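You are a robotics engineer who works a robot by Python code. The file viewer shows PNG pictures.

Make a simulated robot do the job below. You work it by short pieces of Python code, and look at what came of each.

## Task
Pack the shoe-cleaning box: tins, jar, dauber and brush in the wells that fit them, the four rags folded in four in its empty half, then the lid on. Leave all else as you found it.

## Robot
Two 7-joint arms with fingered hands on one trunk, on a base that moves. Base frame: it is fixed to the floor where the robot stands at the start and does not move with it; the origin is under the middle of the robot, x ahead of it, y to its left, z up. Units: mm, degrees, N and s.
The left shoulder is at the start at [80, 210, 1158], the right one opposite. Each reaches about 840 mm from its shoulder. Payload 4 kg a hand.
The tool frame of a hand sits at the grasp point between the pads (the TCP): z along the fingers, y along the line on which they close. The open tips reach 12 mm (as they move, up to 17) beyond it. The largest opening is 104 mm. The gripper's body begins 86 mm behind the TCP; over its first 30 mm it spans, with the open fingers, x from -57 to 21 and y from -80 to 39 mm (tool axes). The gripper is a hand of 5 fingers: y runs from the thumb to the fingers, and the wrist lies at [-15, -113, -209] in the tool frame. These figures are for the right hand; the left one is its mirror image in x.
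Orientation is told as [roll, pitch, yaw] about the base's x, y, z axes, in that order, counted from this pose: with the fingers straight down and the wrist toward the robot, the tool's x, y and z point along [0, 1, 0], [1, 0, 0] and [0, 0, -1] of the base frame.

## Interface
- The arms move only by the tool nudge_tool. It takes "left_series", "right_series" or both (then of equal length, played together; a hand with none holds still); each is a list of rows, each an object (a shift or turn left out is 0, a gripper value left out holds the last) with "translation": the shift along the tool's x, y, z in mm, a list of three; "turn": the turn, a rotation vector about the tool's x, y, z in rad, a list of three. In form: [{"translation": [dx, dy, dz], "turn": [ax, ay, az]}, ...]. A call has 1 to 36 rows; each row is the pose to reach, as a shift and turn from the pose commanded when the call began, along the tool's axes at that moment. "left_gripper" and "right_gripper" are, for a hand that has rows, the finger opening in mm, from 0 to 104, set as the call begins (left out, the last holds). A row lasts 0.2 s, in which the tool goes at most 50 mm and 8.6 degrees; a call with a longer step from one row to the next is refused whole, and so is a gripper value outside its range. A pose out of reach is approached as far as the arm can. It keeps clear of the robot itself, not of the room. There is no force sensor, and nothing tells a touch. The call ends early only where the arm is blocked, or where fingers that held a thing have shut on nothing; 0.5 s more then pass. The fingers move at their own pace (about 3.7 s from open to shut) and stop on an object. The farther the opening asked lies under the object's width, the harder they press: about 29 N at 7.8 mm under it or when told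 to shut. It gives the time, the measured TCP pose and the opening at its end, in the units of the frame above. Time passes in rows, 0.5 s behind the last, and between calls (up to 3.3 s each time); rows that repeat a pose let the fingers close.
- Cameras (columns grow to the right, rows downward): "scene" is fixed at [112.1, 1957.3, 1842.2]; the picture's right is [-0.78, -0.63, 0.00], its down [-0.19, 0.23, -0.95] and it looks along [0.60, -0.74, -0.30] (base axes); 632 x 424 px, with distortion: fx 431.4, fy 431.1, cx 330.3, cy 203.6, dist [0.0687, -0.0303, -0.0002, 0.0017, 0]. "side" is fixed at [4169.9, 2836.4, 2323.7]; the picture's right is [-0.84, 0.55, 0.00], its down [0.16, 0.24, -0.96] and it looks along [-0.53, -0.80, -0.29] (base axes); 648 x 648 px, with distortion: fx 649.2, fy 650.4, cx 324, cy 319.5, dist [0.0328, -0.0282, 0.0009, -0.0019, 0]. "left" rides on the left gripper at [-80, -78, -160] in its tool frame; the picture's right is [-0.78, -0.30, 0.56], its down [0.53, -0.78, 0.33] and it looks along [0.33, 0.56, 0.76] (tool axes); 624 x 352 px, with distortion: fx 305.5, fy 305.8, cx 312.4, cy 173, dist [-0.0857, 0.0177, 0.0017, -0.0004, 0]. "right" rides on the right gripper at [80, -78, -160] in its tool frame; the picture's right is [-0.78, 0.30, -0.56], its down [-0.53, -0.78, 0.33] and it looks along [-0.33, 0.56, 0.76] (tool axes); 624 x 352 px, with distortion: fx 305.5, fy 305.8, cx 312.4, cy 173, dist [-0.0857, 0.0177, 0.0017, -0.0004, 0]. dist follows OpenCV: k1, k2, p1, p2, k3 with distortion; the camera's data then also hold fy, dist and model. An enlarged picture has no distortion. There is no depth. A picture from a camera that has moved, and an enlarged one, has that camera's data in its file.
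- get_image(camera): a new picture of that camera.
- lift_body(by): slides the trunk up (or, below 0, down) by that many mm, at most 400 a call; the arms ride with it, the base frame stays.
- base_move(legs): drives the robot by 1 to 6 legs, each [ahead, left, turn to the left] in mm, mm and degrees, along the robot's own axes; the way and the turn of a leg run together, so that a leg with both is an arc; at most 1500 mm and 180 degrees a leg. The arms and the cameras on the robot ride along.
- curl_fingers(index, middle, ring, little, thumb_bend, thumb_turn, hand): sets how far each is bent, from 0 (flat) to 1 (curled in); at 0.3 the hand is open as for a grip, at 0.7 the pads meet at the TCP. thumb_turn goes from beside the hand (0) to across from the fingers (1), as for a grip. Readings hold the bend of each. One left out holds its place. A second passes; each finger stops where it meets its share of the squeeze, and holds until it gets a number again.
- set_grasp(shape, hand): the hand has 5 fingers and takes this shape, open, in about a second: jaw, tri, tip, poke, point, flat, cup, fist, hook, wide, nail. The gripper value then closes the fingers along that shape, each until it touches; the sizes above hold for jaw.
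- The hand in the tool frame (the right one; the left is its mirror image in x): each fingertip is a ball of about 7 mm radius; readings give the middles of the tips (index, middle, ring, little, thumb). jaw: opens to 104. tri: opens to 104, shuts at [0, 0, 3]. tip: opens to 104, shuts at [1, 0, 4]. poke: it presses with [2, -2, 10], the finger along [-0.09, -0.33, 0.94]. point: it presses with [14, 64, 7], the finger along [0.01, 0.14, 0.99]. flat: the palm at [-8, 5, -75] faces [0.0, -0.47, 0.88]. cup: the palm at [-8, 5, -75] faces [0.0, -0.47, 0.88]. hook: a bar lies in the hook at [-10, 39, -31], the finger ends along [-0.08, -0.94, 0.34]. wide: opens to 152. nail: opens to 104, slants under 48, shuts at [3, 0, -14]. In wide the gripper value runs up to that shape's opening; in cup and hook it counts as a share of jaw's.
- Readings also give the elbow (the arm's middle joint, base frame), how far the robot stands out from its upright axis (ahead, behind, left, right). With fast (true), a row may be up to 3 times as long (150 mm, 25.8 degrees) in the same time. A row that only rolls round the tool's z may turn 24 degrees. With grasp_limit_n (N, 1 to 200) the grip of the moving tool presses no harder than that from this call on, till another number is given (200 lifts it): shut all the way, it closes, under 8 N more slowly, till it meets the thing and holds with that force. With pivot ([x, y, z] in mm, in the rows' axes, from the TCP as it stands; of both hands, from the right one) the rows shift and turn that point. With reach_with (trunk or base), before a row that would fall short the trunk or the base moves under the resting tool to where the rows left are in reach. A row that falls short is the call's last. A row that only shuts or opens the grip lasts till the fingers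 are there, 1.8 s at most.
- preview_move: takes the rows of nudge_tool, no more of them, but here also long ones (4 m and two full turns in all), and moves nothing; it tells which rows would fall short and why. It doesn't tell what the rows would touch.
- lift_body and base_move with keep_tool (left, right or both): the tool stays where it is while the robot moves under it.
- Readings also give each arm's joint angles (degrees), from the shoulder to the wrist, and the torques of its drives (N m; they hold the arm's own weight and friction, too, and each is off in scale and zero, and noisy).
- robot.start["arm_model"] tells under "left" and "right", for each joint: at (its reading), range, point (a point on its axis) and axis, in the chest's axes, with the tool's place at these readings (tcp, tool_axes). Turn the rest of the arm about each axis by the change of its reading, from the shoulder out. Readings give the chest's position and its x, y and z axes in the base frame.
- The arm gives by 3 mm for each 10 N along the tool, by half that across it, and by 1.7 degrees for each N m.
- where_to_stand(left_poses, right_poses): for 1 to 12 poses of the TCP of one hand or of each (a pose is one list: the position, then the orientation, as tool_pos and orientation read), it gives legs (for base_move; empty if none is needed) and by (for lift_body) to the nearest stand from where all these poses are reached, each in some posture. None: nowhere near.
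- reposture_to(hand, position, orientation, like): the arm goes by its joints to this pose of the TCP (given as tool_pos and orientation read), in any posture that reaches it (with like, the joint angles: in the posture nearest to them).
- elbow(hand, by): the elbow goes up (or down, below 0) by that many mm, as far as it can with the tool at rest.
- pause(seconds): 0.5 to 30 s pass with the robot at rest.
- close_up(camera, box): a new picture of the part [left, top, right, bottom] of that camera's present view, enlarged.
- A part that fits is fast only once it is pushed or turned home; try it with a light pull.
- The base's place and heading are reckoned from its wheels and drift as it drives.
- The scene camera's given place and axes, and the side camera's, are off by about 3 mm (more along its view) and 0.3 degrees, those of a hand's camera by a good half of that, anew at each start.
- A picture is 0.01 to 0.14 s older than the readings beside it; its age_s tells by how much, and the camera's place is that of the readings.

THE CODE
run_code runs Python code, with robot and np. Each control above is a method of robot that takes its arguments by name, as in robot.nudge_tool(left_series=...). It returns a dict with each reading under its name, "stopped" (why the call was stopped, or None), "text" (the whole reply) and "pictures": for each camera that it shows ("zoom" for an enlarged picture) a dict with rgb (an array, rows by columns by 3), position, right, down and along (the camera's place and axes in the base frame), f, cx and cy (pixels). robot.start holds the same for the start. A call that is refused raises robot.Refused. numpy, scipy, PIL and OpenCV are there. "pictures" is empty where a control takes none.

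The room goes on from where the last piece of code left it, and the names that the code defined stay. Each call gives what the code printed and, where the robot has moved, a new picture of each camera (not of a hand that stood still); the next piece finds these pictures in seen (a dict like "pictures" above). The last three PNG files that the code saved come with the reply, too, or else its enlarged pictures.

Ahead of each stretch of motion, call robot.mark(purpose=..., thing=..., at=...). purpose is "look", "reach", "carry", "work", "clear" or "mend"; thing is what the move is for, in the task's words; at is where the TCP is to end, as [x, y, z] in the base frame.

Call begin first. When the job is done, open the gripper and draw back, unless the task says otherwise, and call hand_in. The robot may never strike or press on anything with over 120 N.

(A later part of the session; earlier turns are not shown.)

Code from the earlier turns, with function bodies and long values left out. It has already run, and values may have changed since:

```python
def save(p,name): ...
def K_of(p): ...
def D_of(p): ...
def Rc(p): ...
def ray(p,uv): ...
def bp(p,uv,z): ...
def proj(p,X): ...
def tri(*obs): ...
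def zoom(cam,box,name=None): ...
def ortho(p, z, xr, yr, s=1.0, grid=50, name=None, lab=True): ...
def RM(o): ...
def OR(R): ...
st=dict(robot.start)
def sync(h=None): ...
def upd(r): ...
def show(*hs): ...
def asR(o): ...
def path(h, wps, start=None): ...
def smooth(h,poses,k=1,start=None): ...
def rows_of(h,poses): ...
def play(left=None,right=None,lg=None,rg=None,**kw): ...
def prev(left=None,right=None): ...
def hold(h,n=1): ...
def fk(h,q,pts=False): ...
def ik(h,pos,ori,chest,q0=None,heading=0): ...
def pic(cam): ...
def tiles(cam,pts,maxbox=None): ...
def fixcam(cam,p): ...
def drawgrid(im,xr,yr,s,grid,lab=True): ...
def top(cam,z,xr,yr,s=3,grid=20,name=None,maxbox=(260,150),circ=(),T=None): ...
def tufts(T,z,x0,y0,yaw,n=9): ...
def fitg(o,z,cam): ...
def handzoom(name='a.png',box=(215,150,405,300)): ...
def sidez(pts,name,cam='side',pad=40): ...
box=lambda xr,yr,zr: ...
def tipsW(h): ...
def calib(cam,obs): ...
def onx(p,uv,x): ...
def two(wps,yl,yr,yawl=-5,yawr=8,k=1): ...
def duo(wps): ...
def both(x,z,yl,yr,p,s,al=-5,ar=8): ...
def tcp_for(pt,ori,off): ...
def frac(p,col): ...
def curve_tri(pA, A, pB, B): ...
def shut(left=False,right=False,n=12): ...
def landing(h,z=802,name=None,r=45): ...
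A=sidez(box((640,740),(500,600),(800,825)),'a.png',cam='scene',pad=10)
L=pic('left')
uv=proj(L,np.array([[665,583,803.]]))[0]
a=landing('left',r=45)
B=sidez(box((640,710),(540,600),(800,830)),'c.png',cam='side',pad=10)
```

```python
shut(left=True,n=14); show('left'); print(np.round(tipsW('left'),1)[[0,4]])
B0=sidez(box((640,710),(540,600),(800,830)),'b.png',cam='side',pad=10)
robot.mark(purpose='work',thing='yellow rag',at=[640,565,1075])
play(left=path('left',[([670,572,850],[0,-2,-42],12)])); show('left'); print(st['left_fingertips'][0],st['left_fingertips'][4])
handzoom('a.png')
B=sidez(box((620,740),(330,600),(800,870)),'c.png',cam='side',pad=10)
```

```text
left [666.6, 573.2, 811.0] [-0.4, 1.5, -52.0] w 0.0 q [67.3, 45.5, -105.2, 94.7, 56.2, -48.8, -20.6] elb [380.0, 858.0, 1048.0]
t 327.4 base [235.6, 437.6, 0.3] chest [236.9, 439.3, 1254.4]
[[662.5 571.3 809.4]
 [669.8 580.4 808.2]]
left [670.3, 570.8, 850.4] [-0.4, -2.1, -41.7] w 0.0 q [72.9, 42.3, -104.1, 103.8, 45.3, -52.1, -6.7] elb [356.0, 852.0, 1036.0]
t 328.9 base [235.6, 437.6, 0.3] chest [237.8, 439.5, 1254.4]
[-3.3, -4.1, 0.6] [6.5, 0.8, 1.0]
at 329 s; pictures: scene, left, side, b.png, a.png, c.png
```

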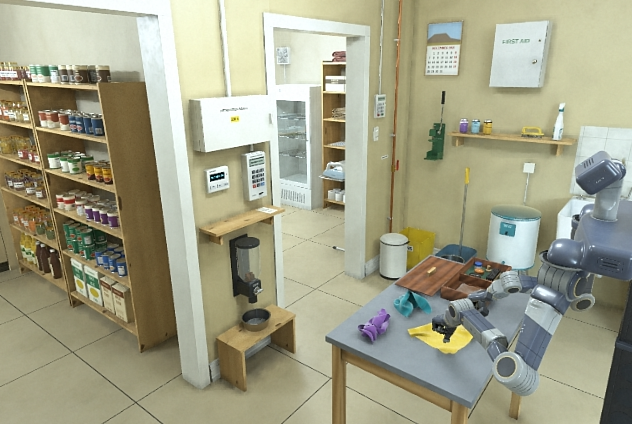

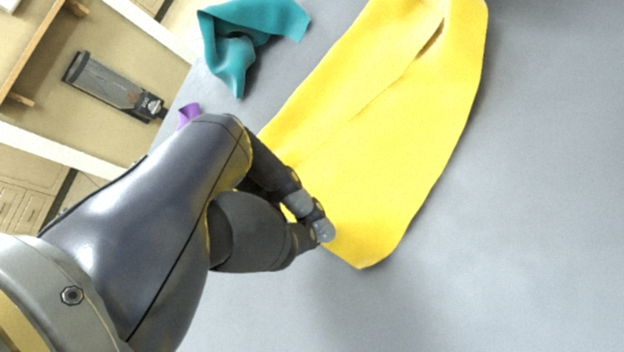

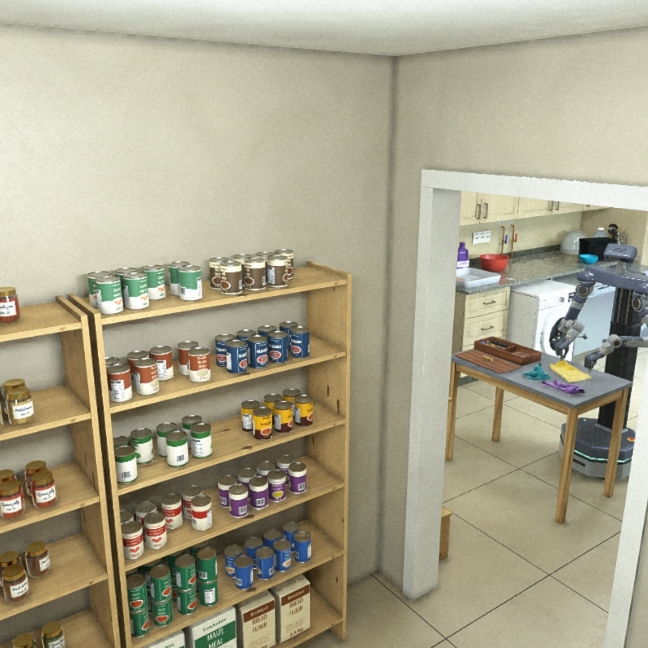

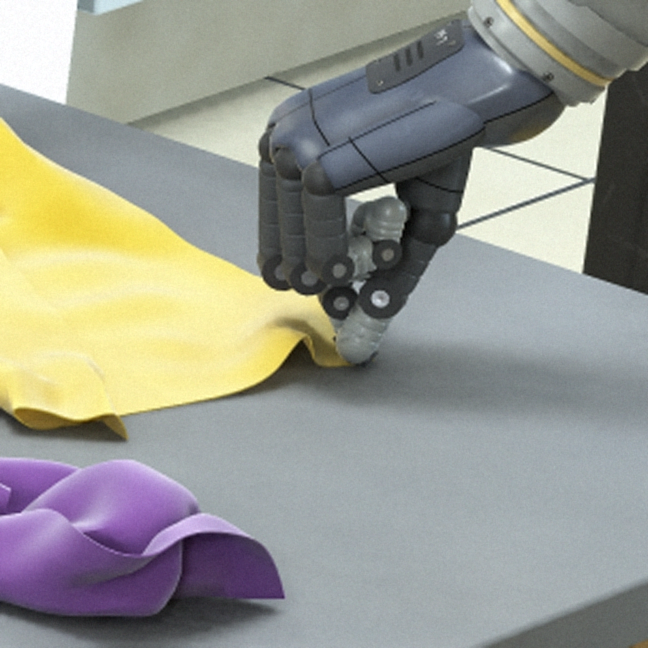

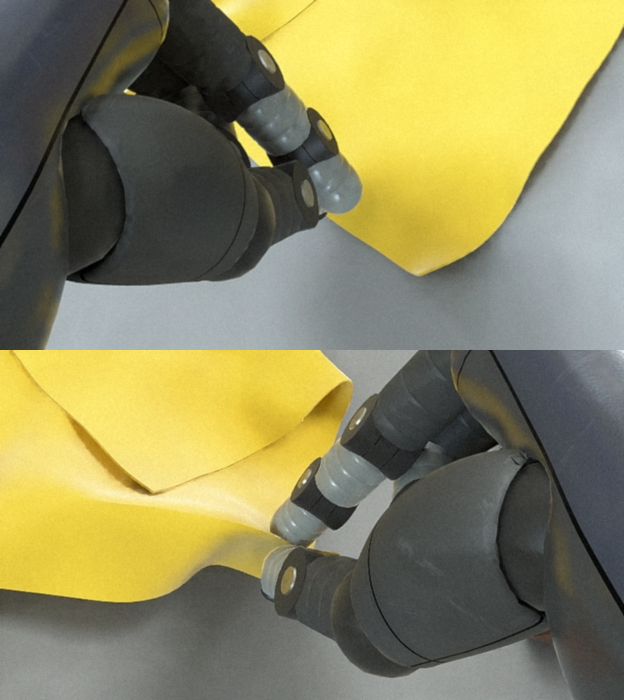

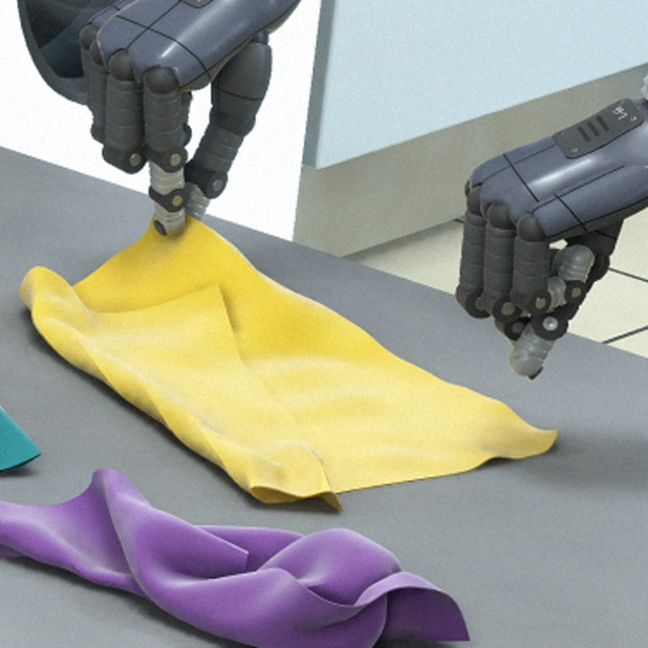

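```python
robot.mark(purpose='mend',thing='yellow rag',at=[664,578,812])
r=upd(robot.set_grasp(shape='tri',hand='left')); print(r['text'][:300])
print(st['left_fingertips'],st['left_width'])
A=sidez(box((630,720),(520,610),(800,825)),'a.png',cam='scene',pad=10)
B=sidez(box((630,720),(520,610),(800,825)),'b.png',cam='side',pad=10)
im=top('left',803,(630,750),(490,610),s=5,grid=10,name='c.png')
```

```text
time_s: 329.8
left_tool_pos: [670.5, 571.1, 850.0]
left_orientation: [-0.4, -2.0, -41.7]
left_width: 95.2
left_shape: tri
left_bend: [0.32, 0.32, 0.96, 0.97, 0.34, 0.99]
left_fingertips: [[-10.0, 56.6, 3.1], [9.8, 55.9, 3.9], [24.8, -5.8, -56.7], [37.4, -8.2, -63.0], [1.6, -57.2, 2.6]]
left_joint an
[[-10.0, 56.6, 3.1], [9.8, 55.9, 3.9], [24.8, -5.8, -56.7], [37.4, -8.2, -63.0], [1.6, -57.2, 2.6]] 95.2
at 330 s; pictures: scene, left, side, a.png, b.png, c.png
```

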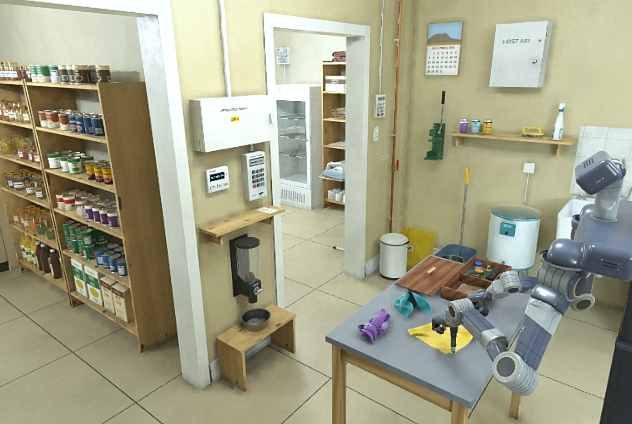

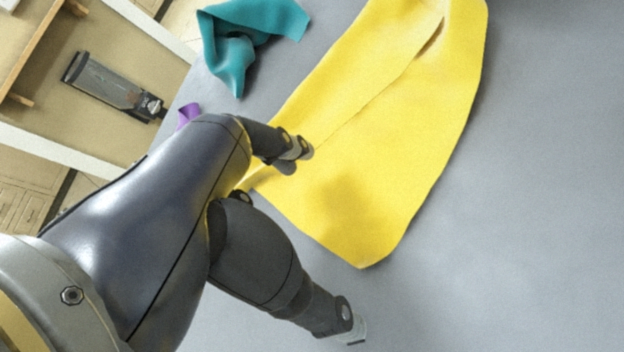

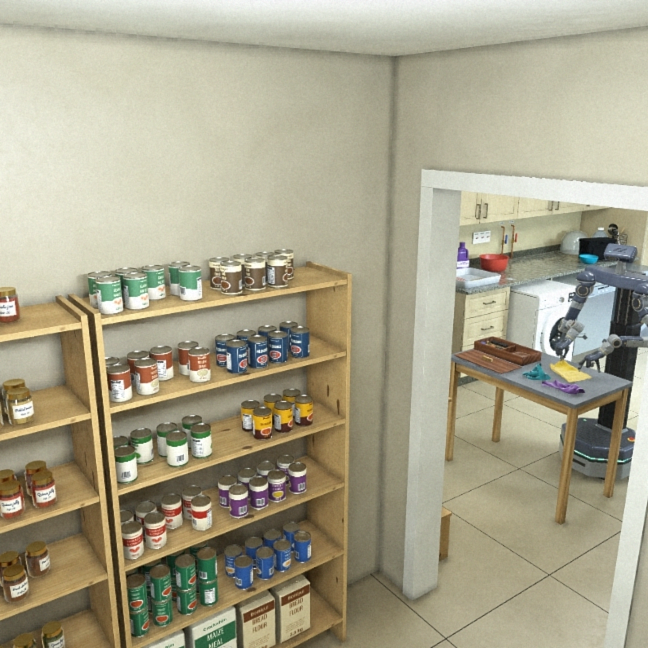

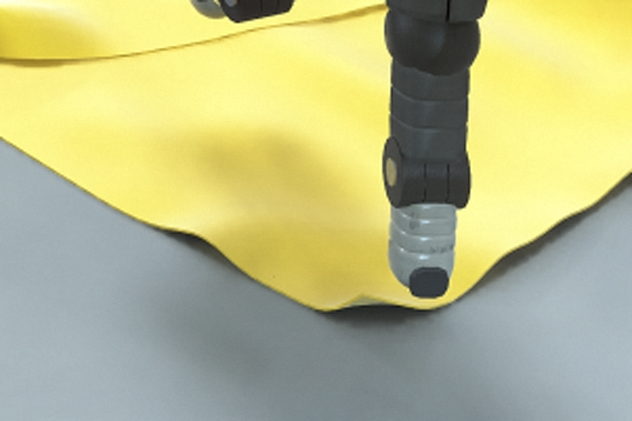

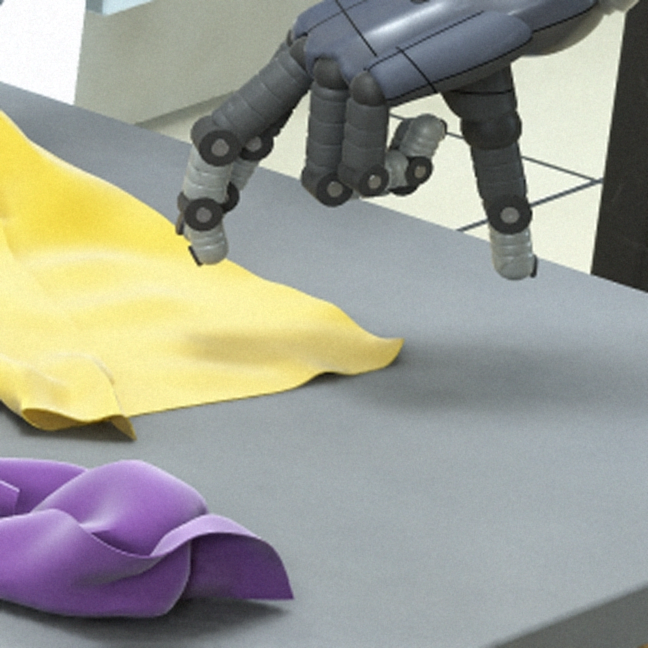

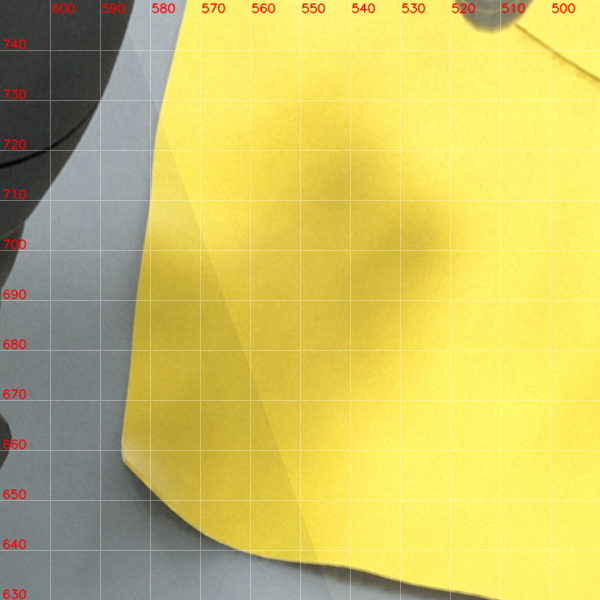

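```python
play(left=path('left',[([657.5,572.5,834],[0,1.0,-50],5,9)]),lg=31); 
if st['left_width']>34: play(left=hold('left',1))
show('left'); print(st['left_fingertips'])
def landing(h,z=802,name=None,r=45,idx=(0,1,4)):
    t=np.array(tipsW(h)); c=np.array(st[h+'_tool_pos'])
    return top(h,z,(c[0]-r,c[0]+r),(c[1]-r,c[1]+r),s=4,grid=10,circ=[(t[i][0],t[i][1],14) for i in idx],name=name)
landing('left',name='a.png')
B=sidez(box((630,710),(540,600),(800,830)),'c.png',cam='side',pad=10)
```

```text
left [657.4, 571.6, 833.7] [-0.5, 0.7, -49.9] w 29.3 q [70.7, 45.4, -105.6, 100.8, 53.1, -51.5, -15.8] elb [367.0, 861.0, 1048.0]
t 332.2 base [235.6, 437.6, 0.3] chest [237.9, 439.6, 1254.4]
[[-8.3, 23.1, 4.1], [9.1, 22.7, 3.7], [24.8, -7.0, -55.8], [36.0, -7.4, -61.9], [-0.5, -23.3, 2.3]]
at 333 s; pictures: scene, left, side, a.png, c.png
```

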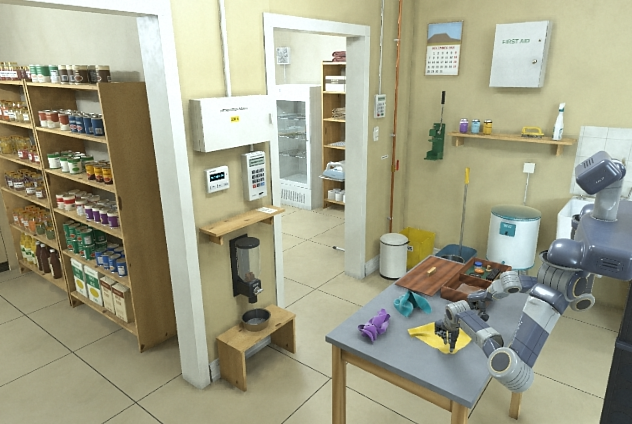

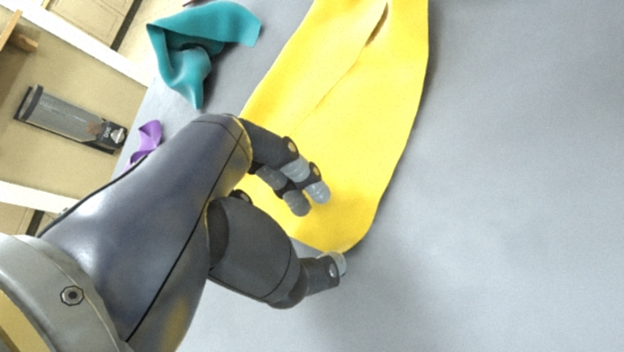

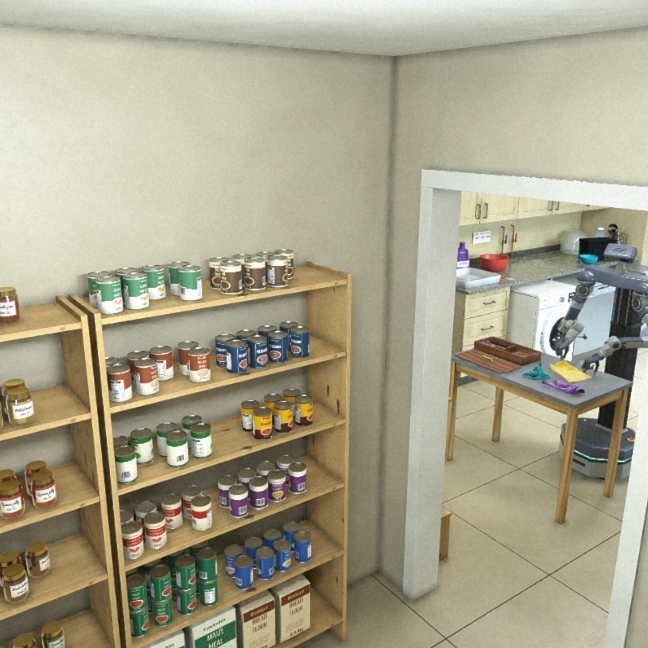

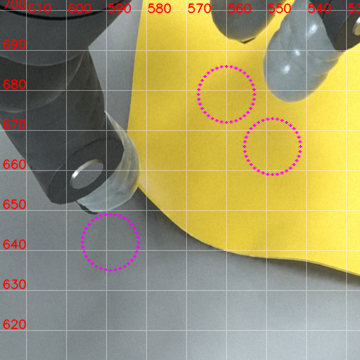

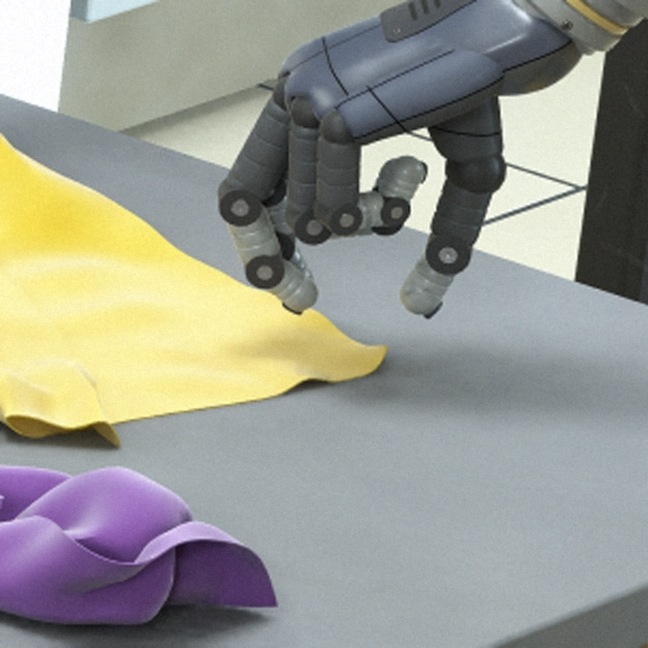

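```python
play(left=path('left',[([659.5,571,809.5],[0,-0.3,-50],12)])); show('left'); print(np.round(tipsW('left'),1)[[0,1,4]])
shut(left=True,n=12); show('left'); print(np.round(tipsW('left'),1)[[0,1,4]], st['left_fingertips'])
B0=sidez(box((630,710),(540,600),(800,830)),'b.png',cam='side',pad=10)
a=zoom('left',(250,160,420,310),'a.png')
```

```text
left [659.4, 570.0, 812.2] [-0.2, -0.3, -49.9] w 29.4 q [71.2, 44.0, -108.2, 97.2, 52.8, -46.8, -18.0] elb [365.0, 857.0, 1044.0]
t 334.1 base [235.6, 437.6, 0.3] chest [237.2, 439.6, 1255.6]
[[666.8 547.7 807.8]
 [681.  558.5 808.6]
 [644.  587.5 809.8]]
left [659.3, 570.9, 812.6] [-0.2, -0.1, -49.9] w 0.0 q [71.0, 44.1, -108.0, 97.2, 52.7, -47.1, -17.9] elb [365.0, 857.0, 1044.0]
t 336.4 base [235.6, 437.6, 0.3] chest [236.8, 439.7, 1255.4]
[[651.8 565.9 809. ]
 [664.6 574.3 808.5]
 [654.  577.3 808.9]] [[-8.9, -1.0, 3.6], [6.3, 0.8, 4.1], [24.8, -6.5, -59.6], [36.1, -7.1, -66.0], [0.1, -8.3, 3.7]]
at 337 s; pictures: scene, left, side, b.png, a.png
```

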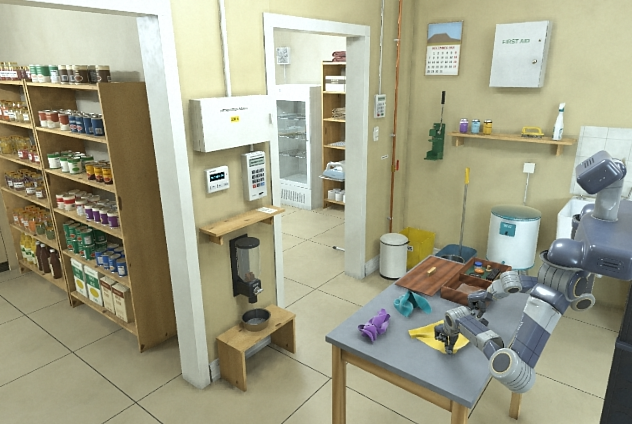

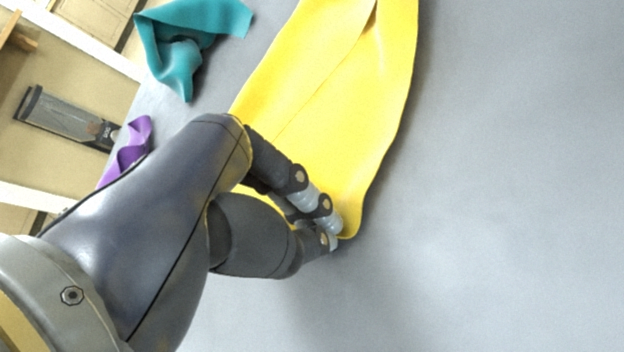

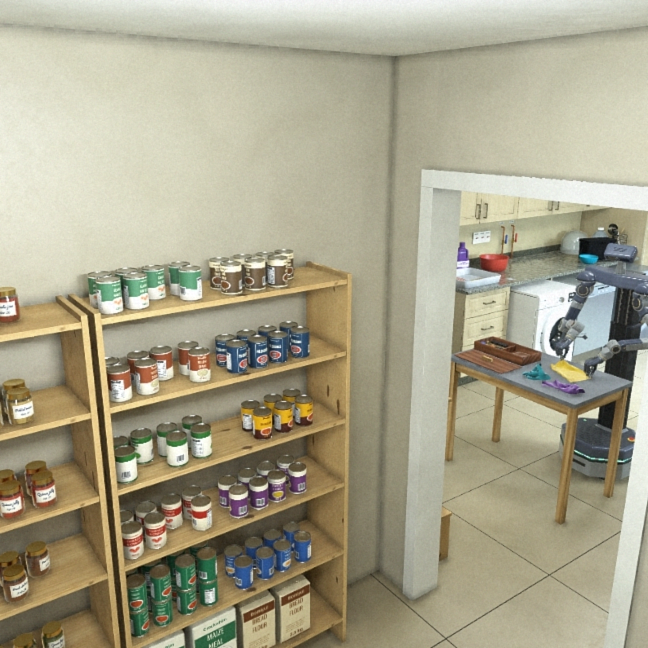

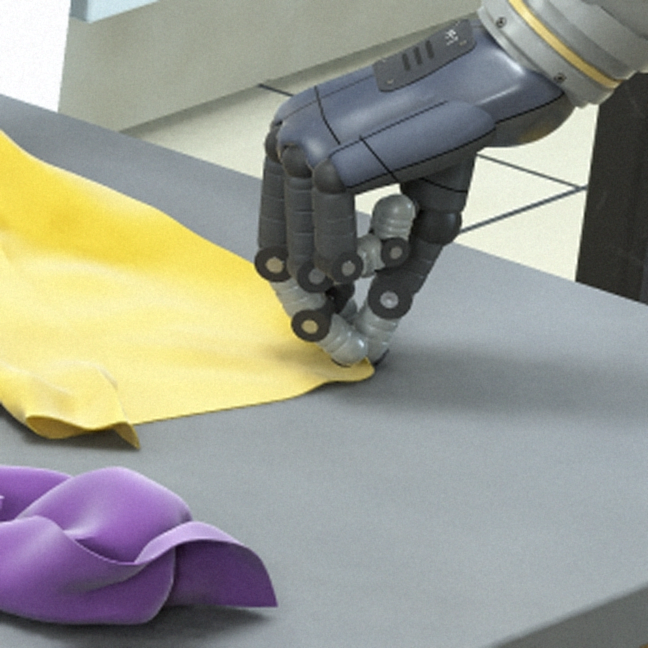

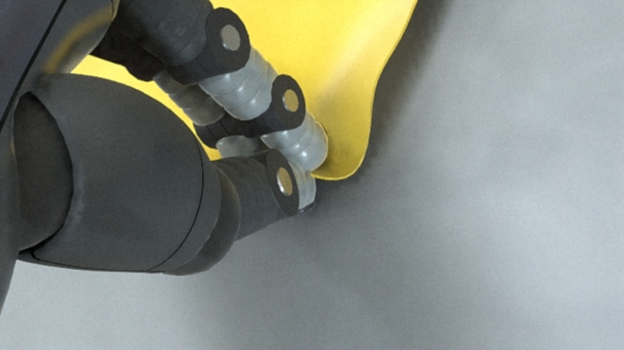

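```python
robot.mark(purpose='work',thing='yellow rag',at=[640,565,1075])
play(left=path('left',[([662,570,850],[0,-3,-40],12)])); show('left'); print(st['left_fingertips'])
handzoom('a.png')
B=sidez(box((620,740),(330,600),(800,870)),'c.png',cam='side',pad=10)
```

```text
left [661.7, 568.9, 849.9] [-0.3, -3.0, -40.0] w 0.0 q [76.8, 40.6, -107.3, 105.9, 41.8, -51.3, -4.8] elb [341.0, 848.0, 1031.0]
t 338.2 base [235.6, 437.6, 0.3] chest [237.8, 439.4, 1255.4]
[[-8.9, -1.0, 3.6], [6.3, 0.8, 4.1], [25.7, -4.6, -66.0], [37.6, -5.8, -70.7], [0.2, -6.9, 4.1]]
at 338 s; pictures: scene, left, side, a.png, c.png
```

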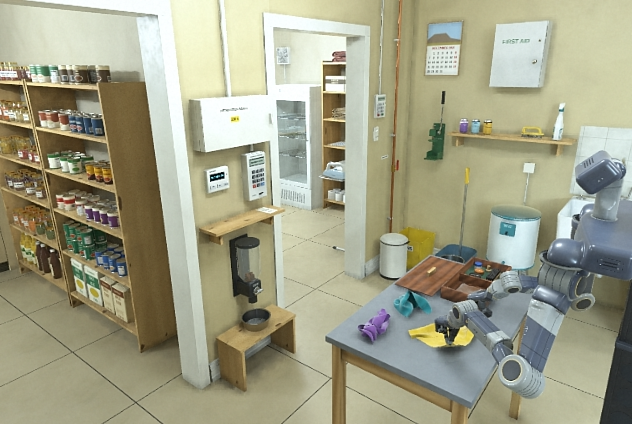

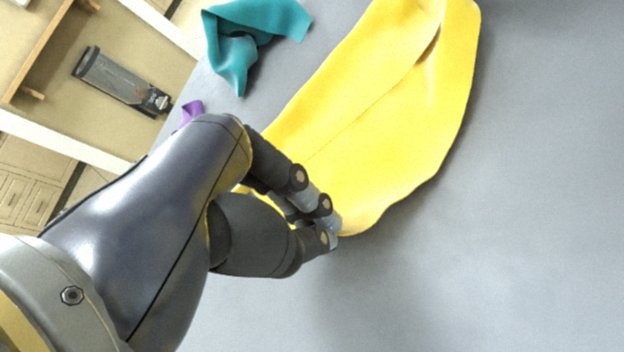

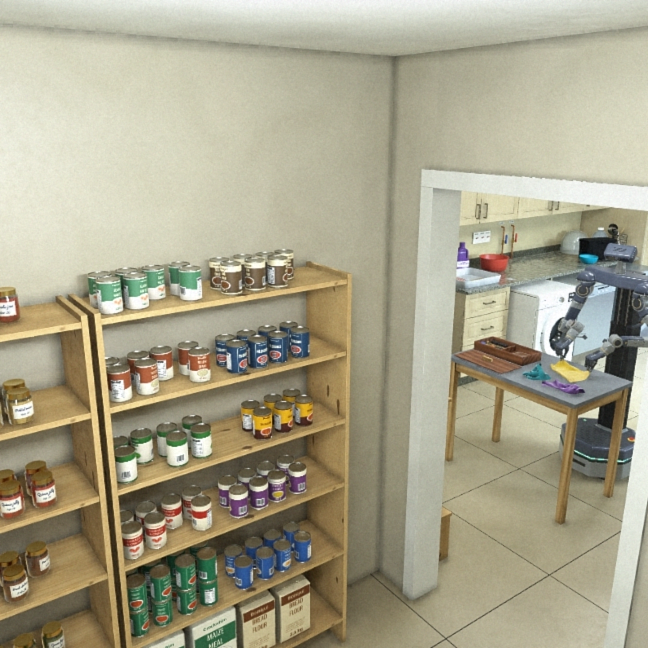

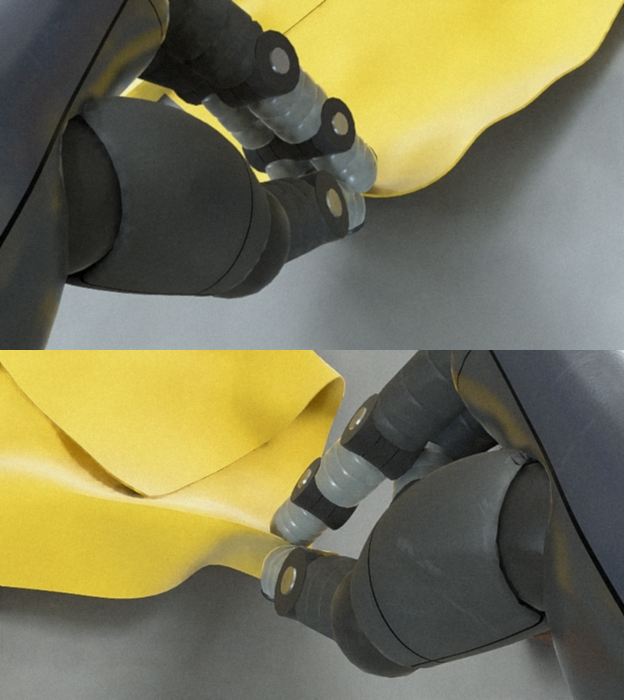

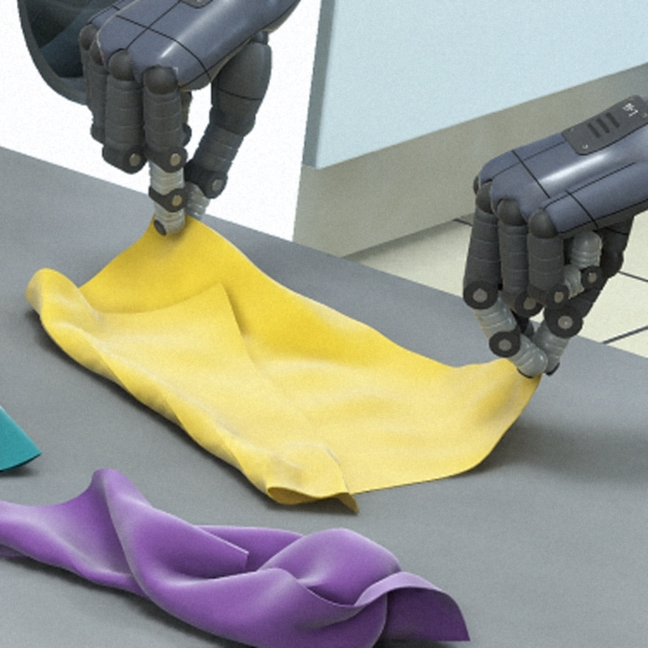

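```python
PL,PR=duo([([690,575,940],[0,-8,-35],[690,345,940],[0,-8,0],35),
           ([690,577,1030],[0,-13,-32],[690,343,1030],[0,-13,5],35),
           ([620,577,1085],[0,-18,-30],[620,343,1085],[0,-18,8],30)])
r=robot.preview_move(left_series=rows_of('left',PL),right_series=rows_of('right',PR)); print(r['text'][:200])
play(left=PL,right=PR); show()
a=sidez(box((560,700),(320,600),(810,1100)),'a.png',cam='scene')
b=sidez(box((560,700),(320,600),(810,1100)),'b.png',cam='side')
```

```text
every row is in reach
left fingertips at the last pose, as now bent (base frame): [[616.0, 569.0, 1082.0], [625.0, 583.0, 1081.0], [612.0, 612.0, 1146.0], [616.0, 623.0, 1150.0], [616.0, 580.0, 1079.0
left [620.6, 576.8, 1084.5] [-0.2, -17.9, -30.0] w 0.0 q [75.2, 50.9, -75.9, 140.7, 51.6, -75.6, 19.3] elb [354.0, 877.0, 1062.0]
right [619.8, 342.6, 1084.9] [0.1, -18.0, 7.9] w 0.0 q [32.9, 37.5, -68.4, 143.2, 3.8, -109.7, 41.7] elb [455.0, 118.0, 1012.0]
t 340.6 base [235.6, 437.6, 0.3] chest [238.1, 439.5, 1254.7]
at 341 s; pictures: scene, right, left, side, a.png, b.png
```

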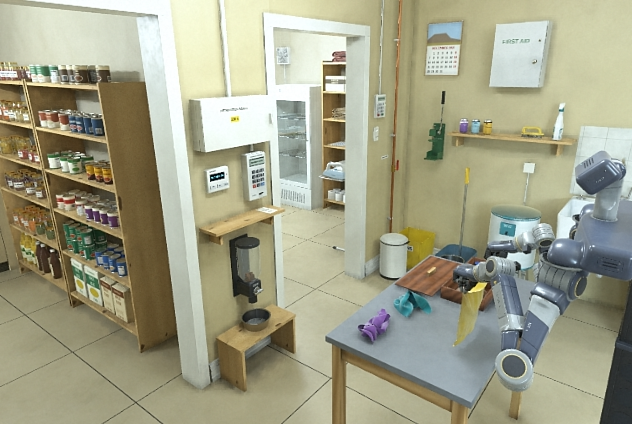

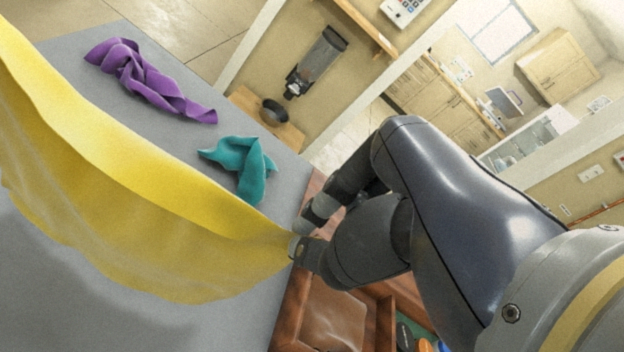

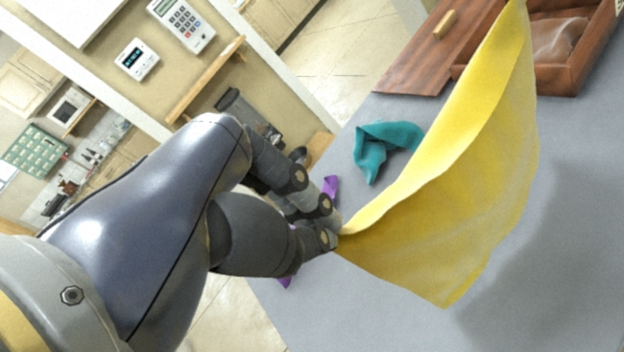

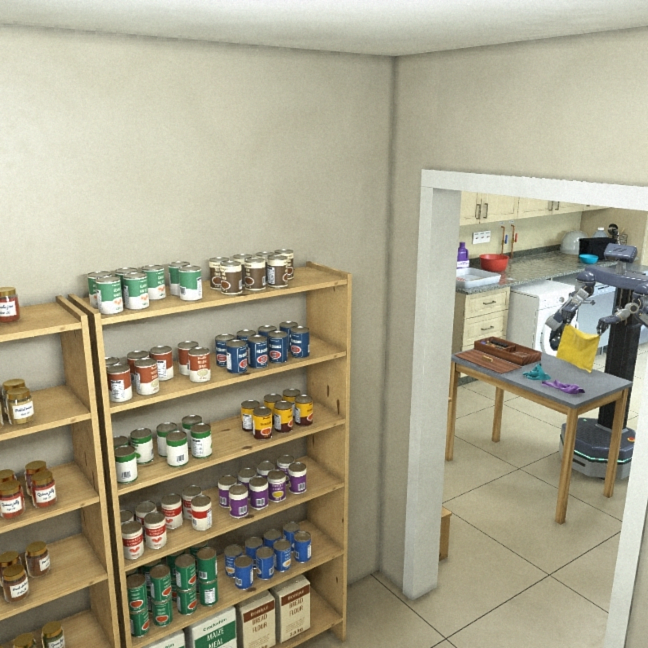

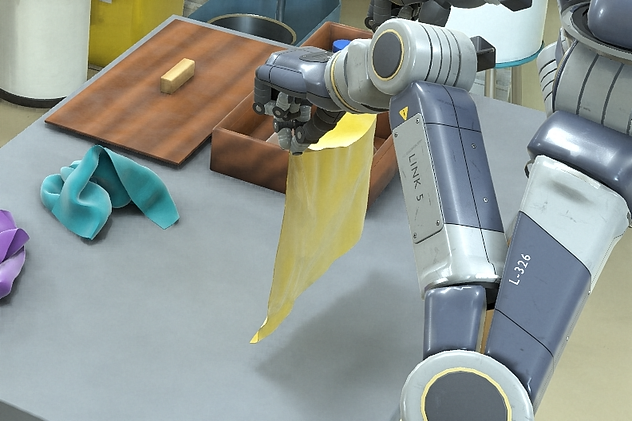

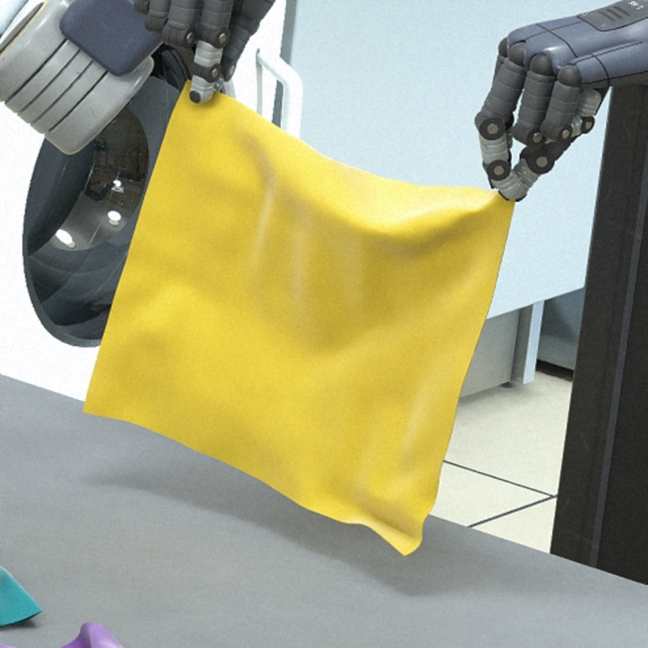

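```python
A=sidez(box((560,700),(320,600),(810,1100)),'a.png',cam='scene')
B=sidez(box((560,700),(320,600),(810,1100)),'b.png',cam='side')
```

```text
at 345 s; pictures: a.png, b.png
```

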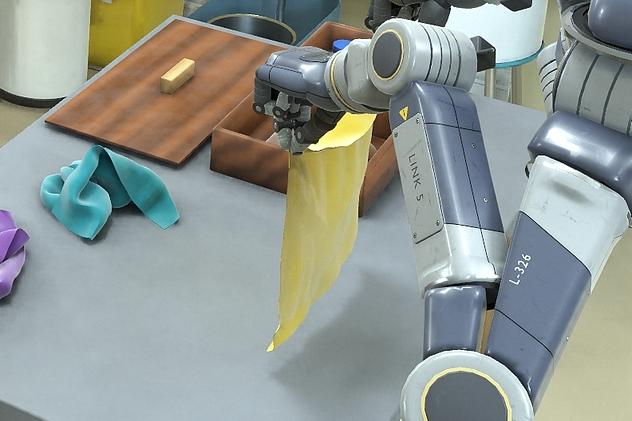

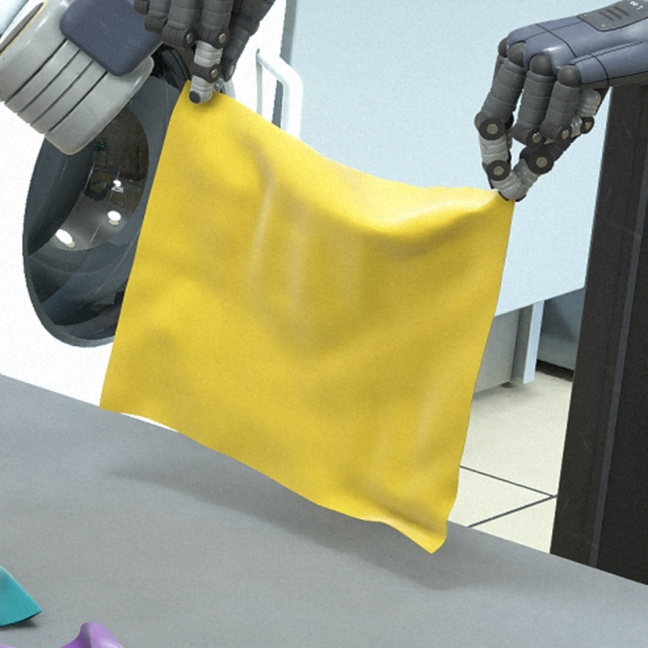

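```python
print(tri((A,(266,351)),(B,(431,555))),tri((A,(356,235)),(B,(99,406))))
print(tri((A,(281,272)),(B,(470,410))))
```

```text
(array([632.6, 564.9, 825.9]), [0.9, 0.9]) (array([635.2, 308.5, 846.3]), [6.9, 6.9])
(array([622.7, 572.6, 927.9]), [0.2, 0.2])
at 345 s; pictures: none, as the robot has not moved
```

```python
def b2(x,z,p,s,yl=577,yr=343,al=-30,ar=8): return ([x,yl,z],[0,p,al],[x,yr,z],[0,p,ar],s)
PL,PR=duo([b2(592,1066,-23,9),b2(615,1035,-20,20),b2(690,970,-14,30),b2(780,910,-12,30),b2(848,880,-12,24)])
r=robot.preview_move(left_series=rows_of('left',PL),right_series=rows_of('right',PR)); print(r['text'][:100])
robot.mark(purpose='work',thing='yellow rag',at=[640,577,820])
if r['text'].startswith('every row'):
    play(left=PL,right=PR); show()
    im=top('scene',802,(560,900),(280,640),s=2,grid=20,name='a.png')
    b=sidez(box((580,880),(320,600),(800,900)),'b.png',cam='side')
```

```text
left hand would fall short: row 3, 4 (row 3: the arm would meet the robot's body; short by 6.0 mm an
at 345 s; pictures: scene, side
```

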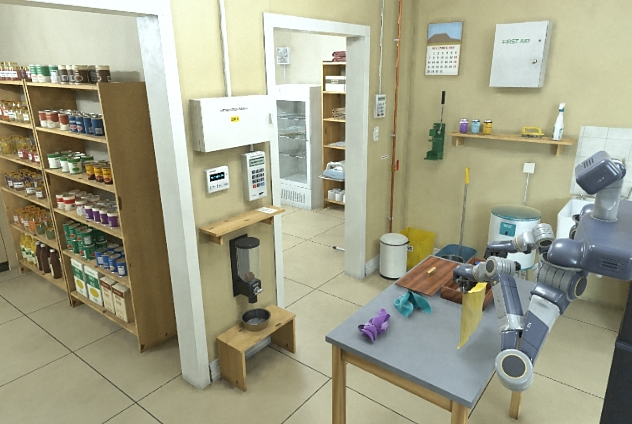

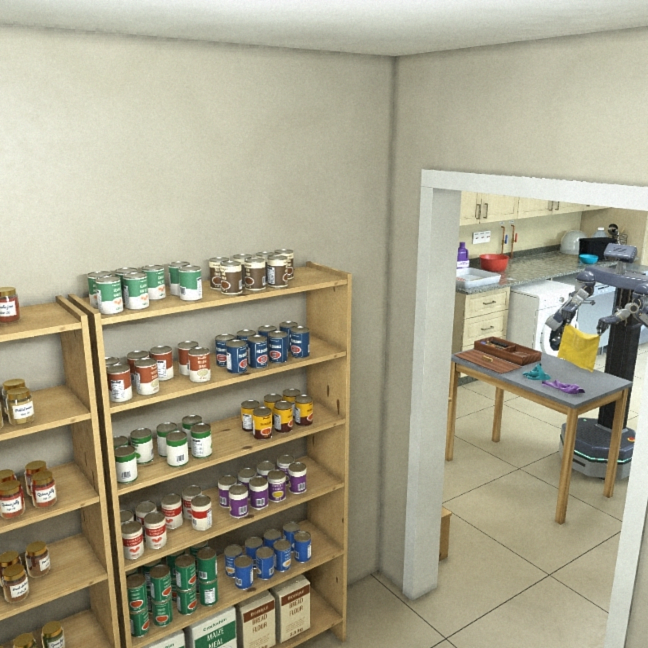

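```python
PL,PR=duo([b2(622,1058,-18,14),b2(645,1028,-16,19),b2(715,965,-12,30),b2(800,908,-12,30),b2(868,884,-14,24)])
r=robot.preview_move(left_series=rows_of('left',PL),right_series=rows_of('right',PR)); print(r['text'][:100])
if r['text'].startswith('every row'):
    play(left=PL,right=PR); show()
    im=top('scene',802,(560,900),(280,640),s=2,grid=20,name='a.png')
    b=sidez(box((580,880),(320,600),(800,900)),'b.png',cam='side')
```

```text
every row is in reach
left fingertips at the last pose, as now bent (base frame): [[864.0, 569.0, 88
left [868.0, 576.5, 883.5] [-0.3, -13.7, -30.2] w 0.0 q [41.7, 50.9, -78.1, 71.6, 54.5, -36.7, -6.3] elb [473.0, 818.0, 1062.0]
right [868.0, 343.2, 885.0] [0.1, -13.8, 8.2] w 0.0 q [29.7, 41.8, -69.2, 77.4, 10.0, -50.2, 38.2] elb [477.0, 117.1, 1027.0]
t 348.4 base [235.6, 437.6, 0.3] chest [239.1, 439.3, 1254.7]
at 348 s; pictures: scene, right, left, side, a.png, b.png
```

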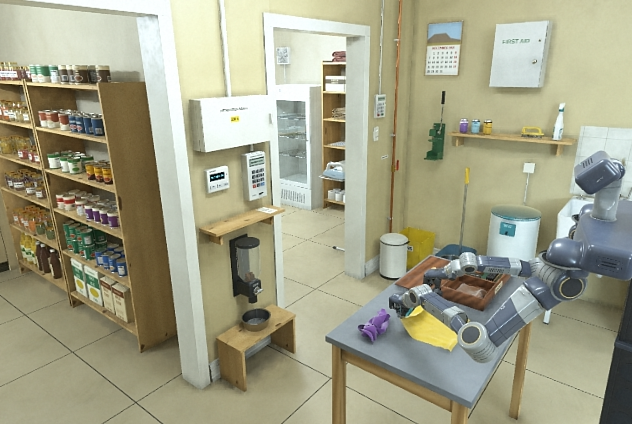

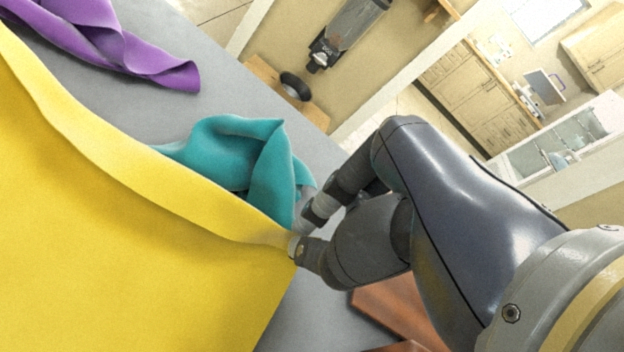

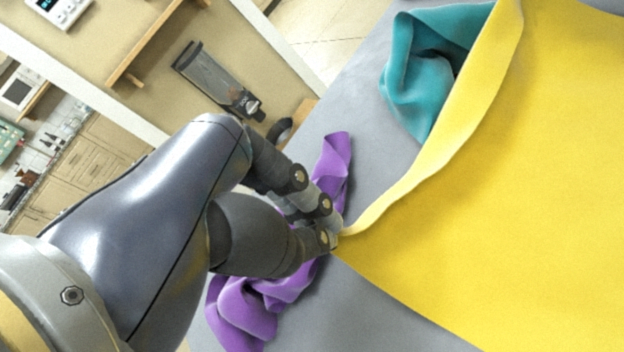

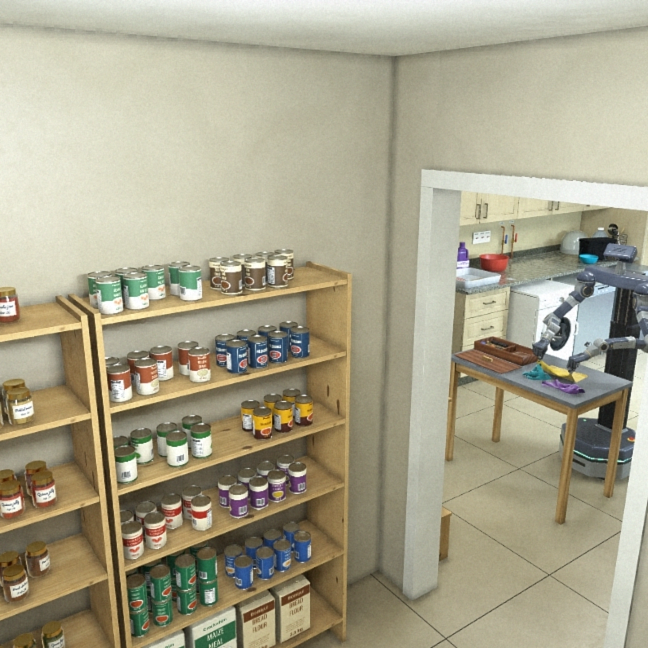

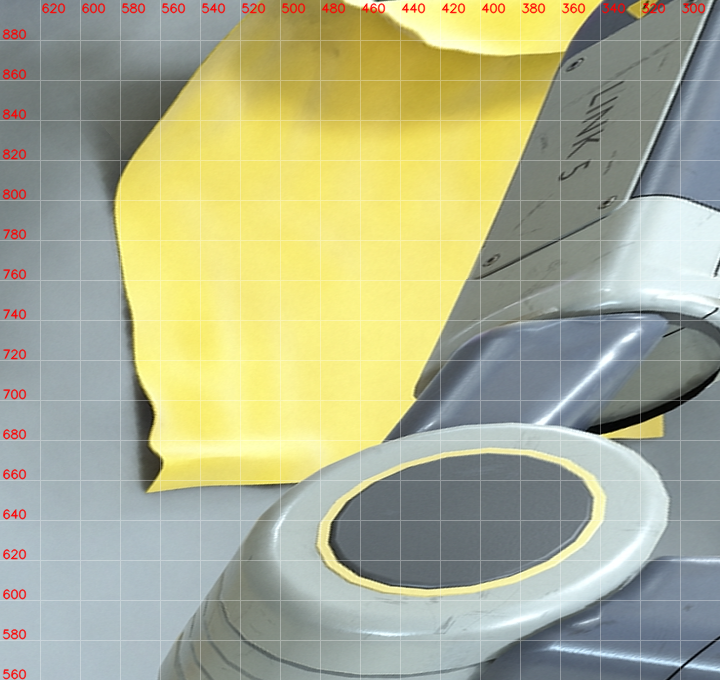

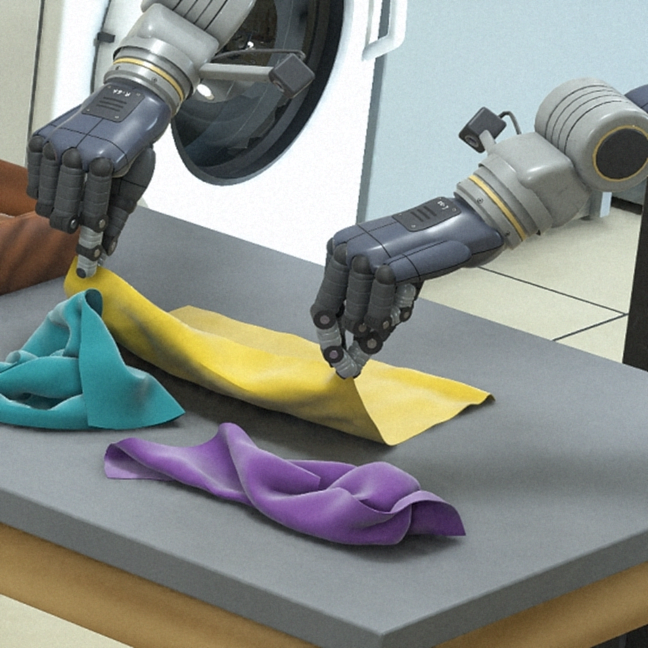

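```python
def w2(l,r,z,p,s,al=-28,ar=14): return ([l[0],l[1],z],[0,p,al],[r[0],r[1],z],[0,p,ar],s)
PL,PR=duo([w2((830,576),(848,339),907,-12,24),w2((783,572),(810,334),917,-10,24),w2((735,567),(763,328),903,-8,24),w2((697,562),(725,323),872,-6,22),w2((676,560),(704,321),845,-6,17)])
print([round(float(np.linalg.norm(a[0]-b[0]))) for a,b in zip(PL,PR)])
play(left=PL,right=PR); show()
im=top('scene',802,(600,860),(280,620),s=2.2,grid=20,name='a.png')
b=sidez(box((620,840),(300,600),(800,860)),'b.png',cam='side')
il=top('left',802,(600,860),(440,620),s=2.2,grid=20); ir=top('right',802,(600,860),(280,460),s=2.2,grid=20); save(np.hstack([il,ir]),'c.png')
```

```text
[236, 237, 238, 239, 239, 240, 240, 241, 241, 241, 241, 241, 241, 241]
left [676.5, 559.8, 845.5] [-0.4, -6.2, -28.0] w 0.0 q [80.0, 32.7, -109.9, 106.4, 24.5, -50.6, 9.3] elb [325.0, 818.0, 1007.0]
right [704.1, 320.9, 845.2] [0.2, -6.0, 13.9] w 0.0 q [73.4, 24.0, -102.3, 103.9, 7.8, -57.4, 23.5] elb [334.0, 103.0, 983.0]
t 352.4 base [235.6, 437.6, 0.3] chest [237.9, 439.2, 1255.3]
at 353 s; pictures: scene, right, left, side, a.png, b.png, c.png
```

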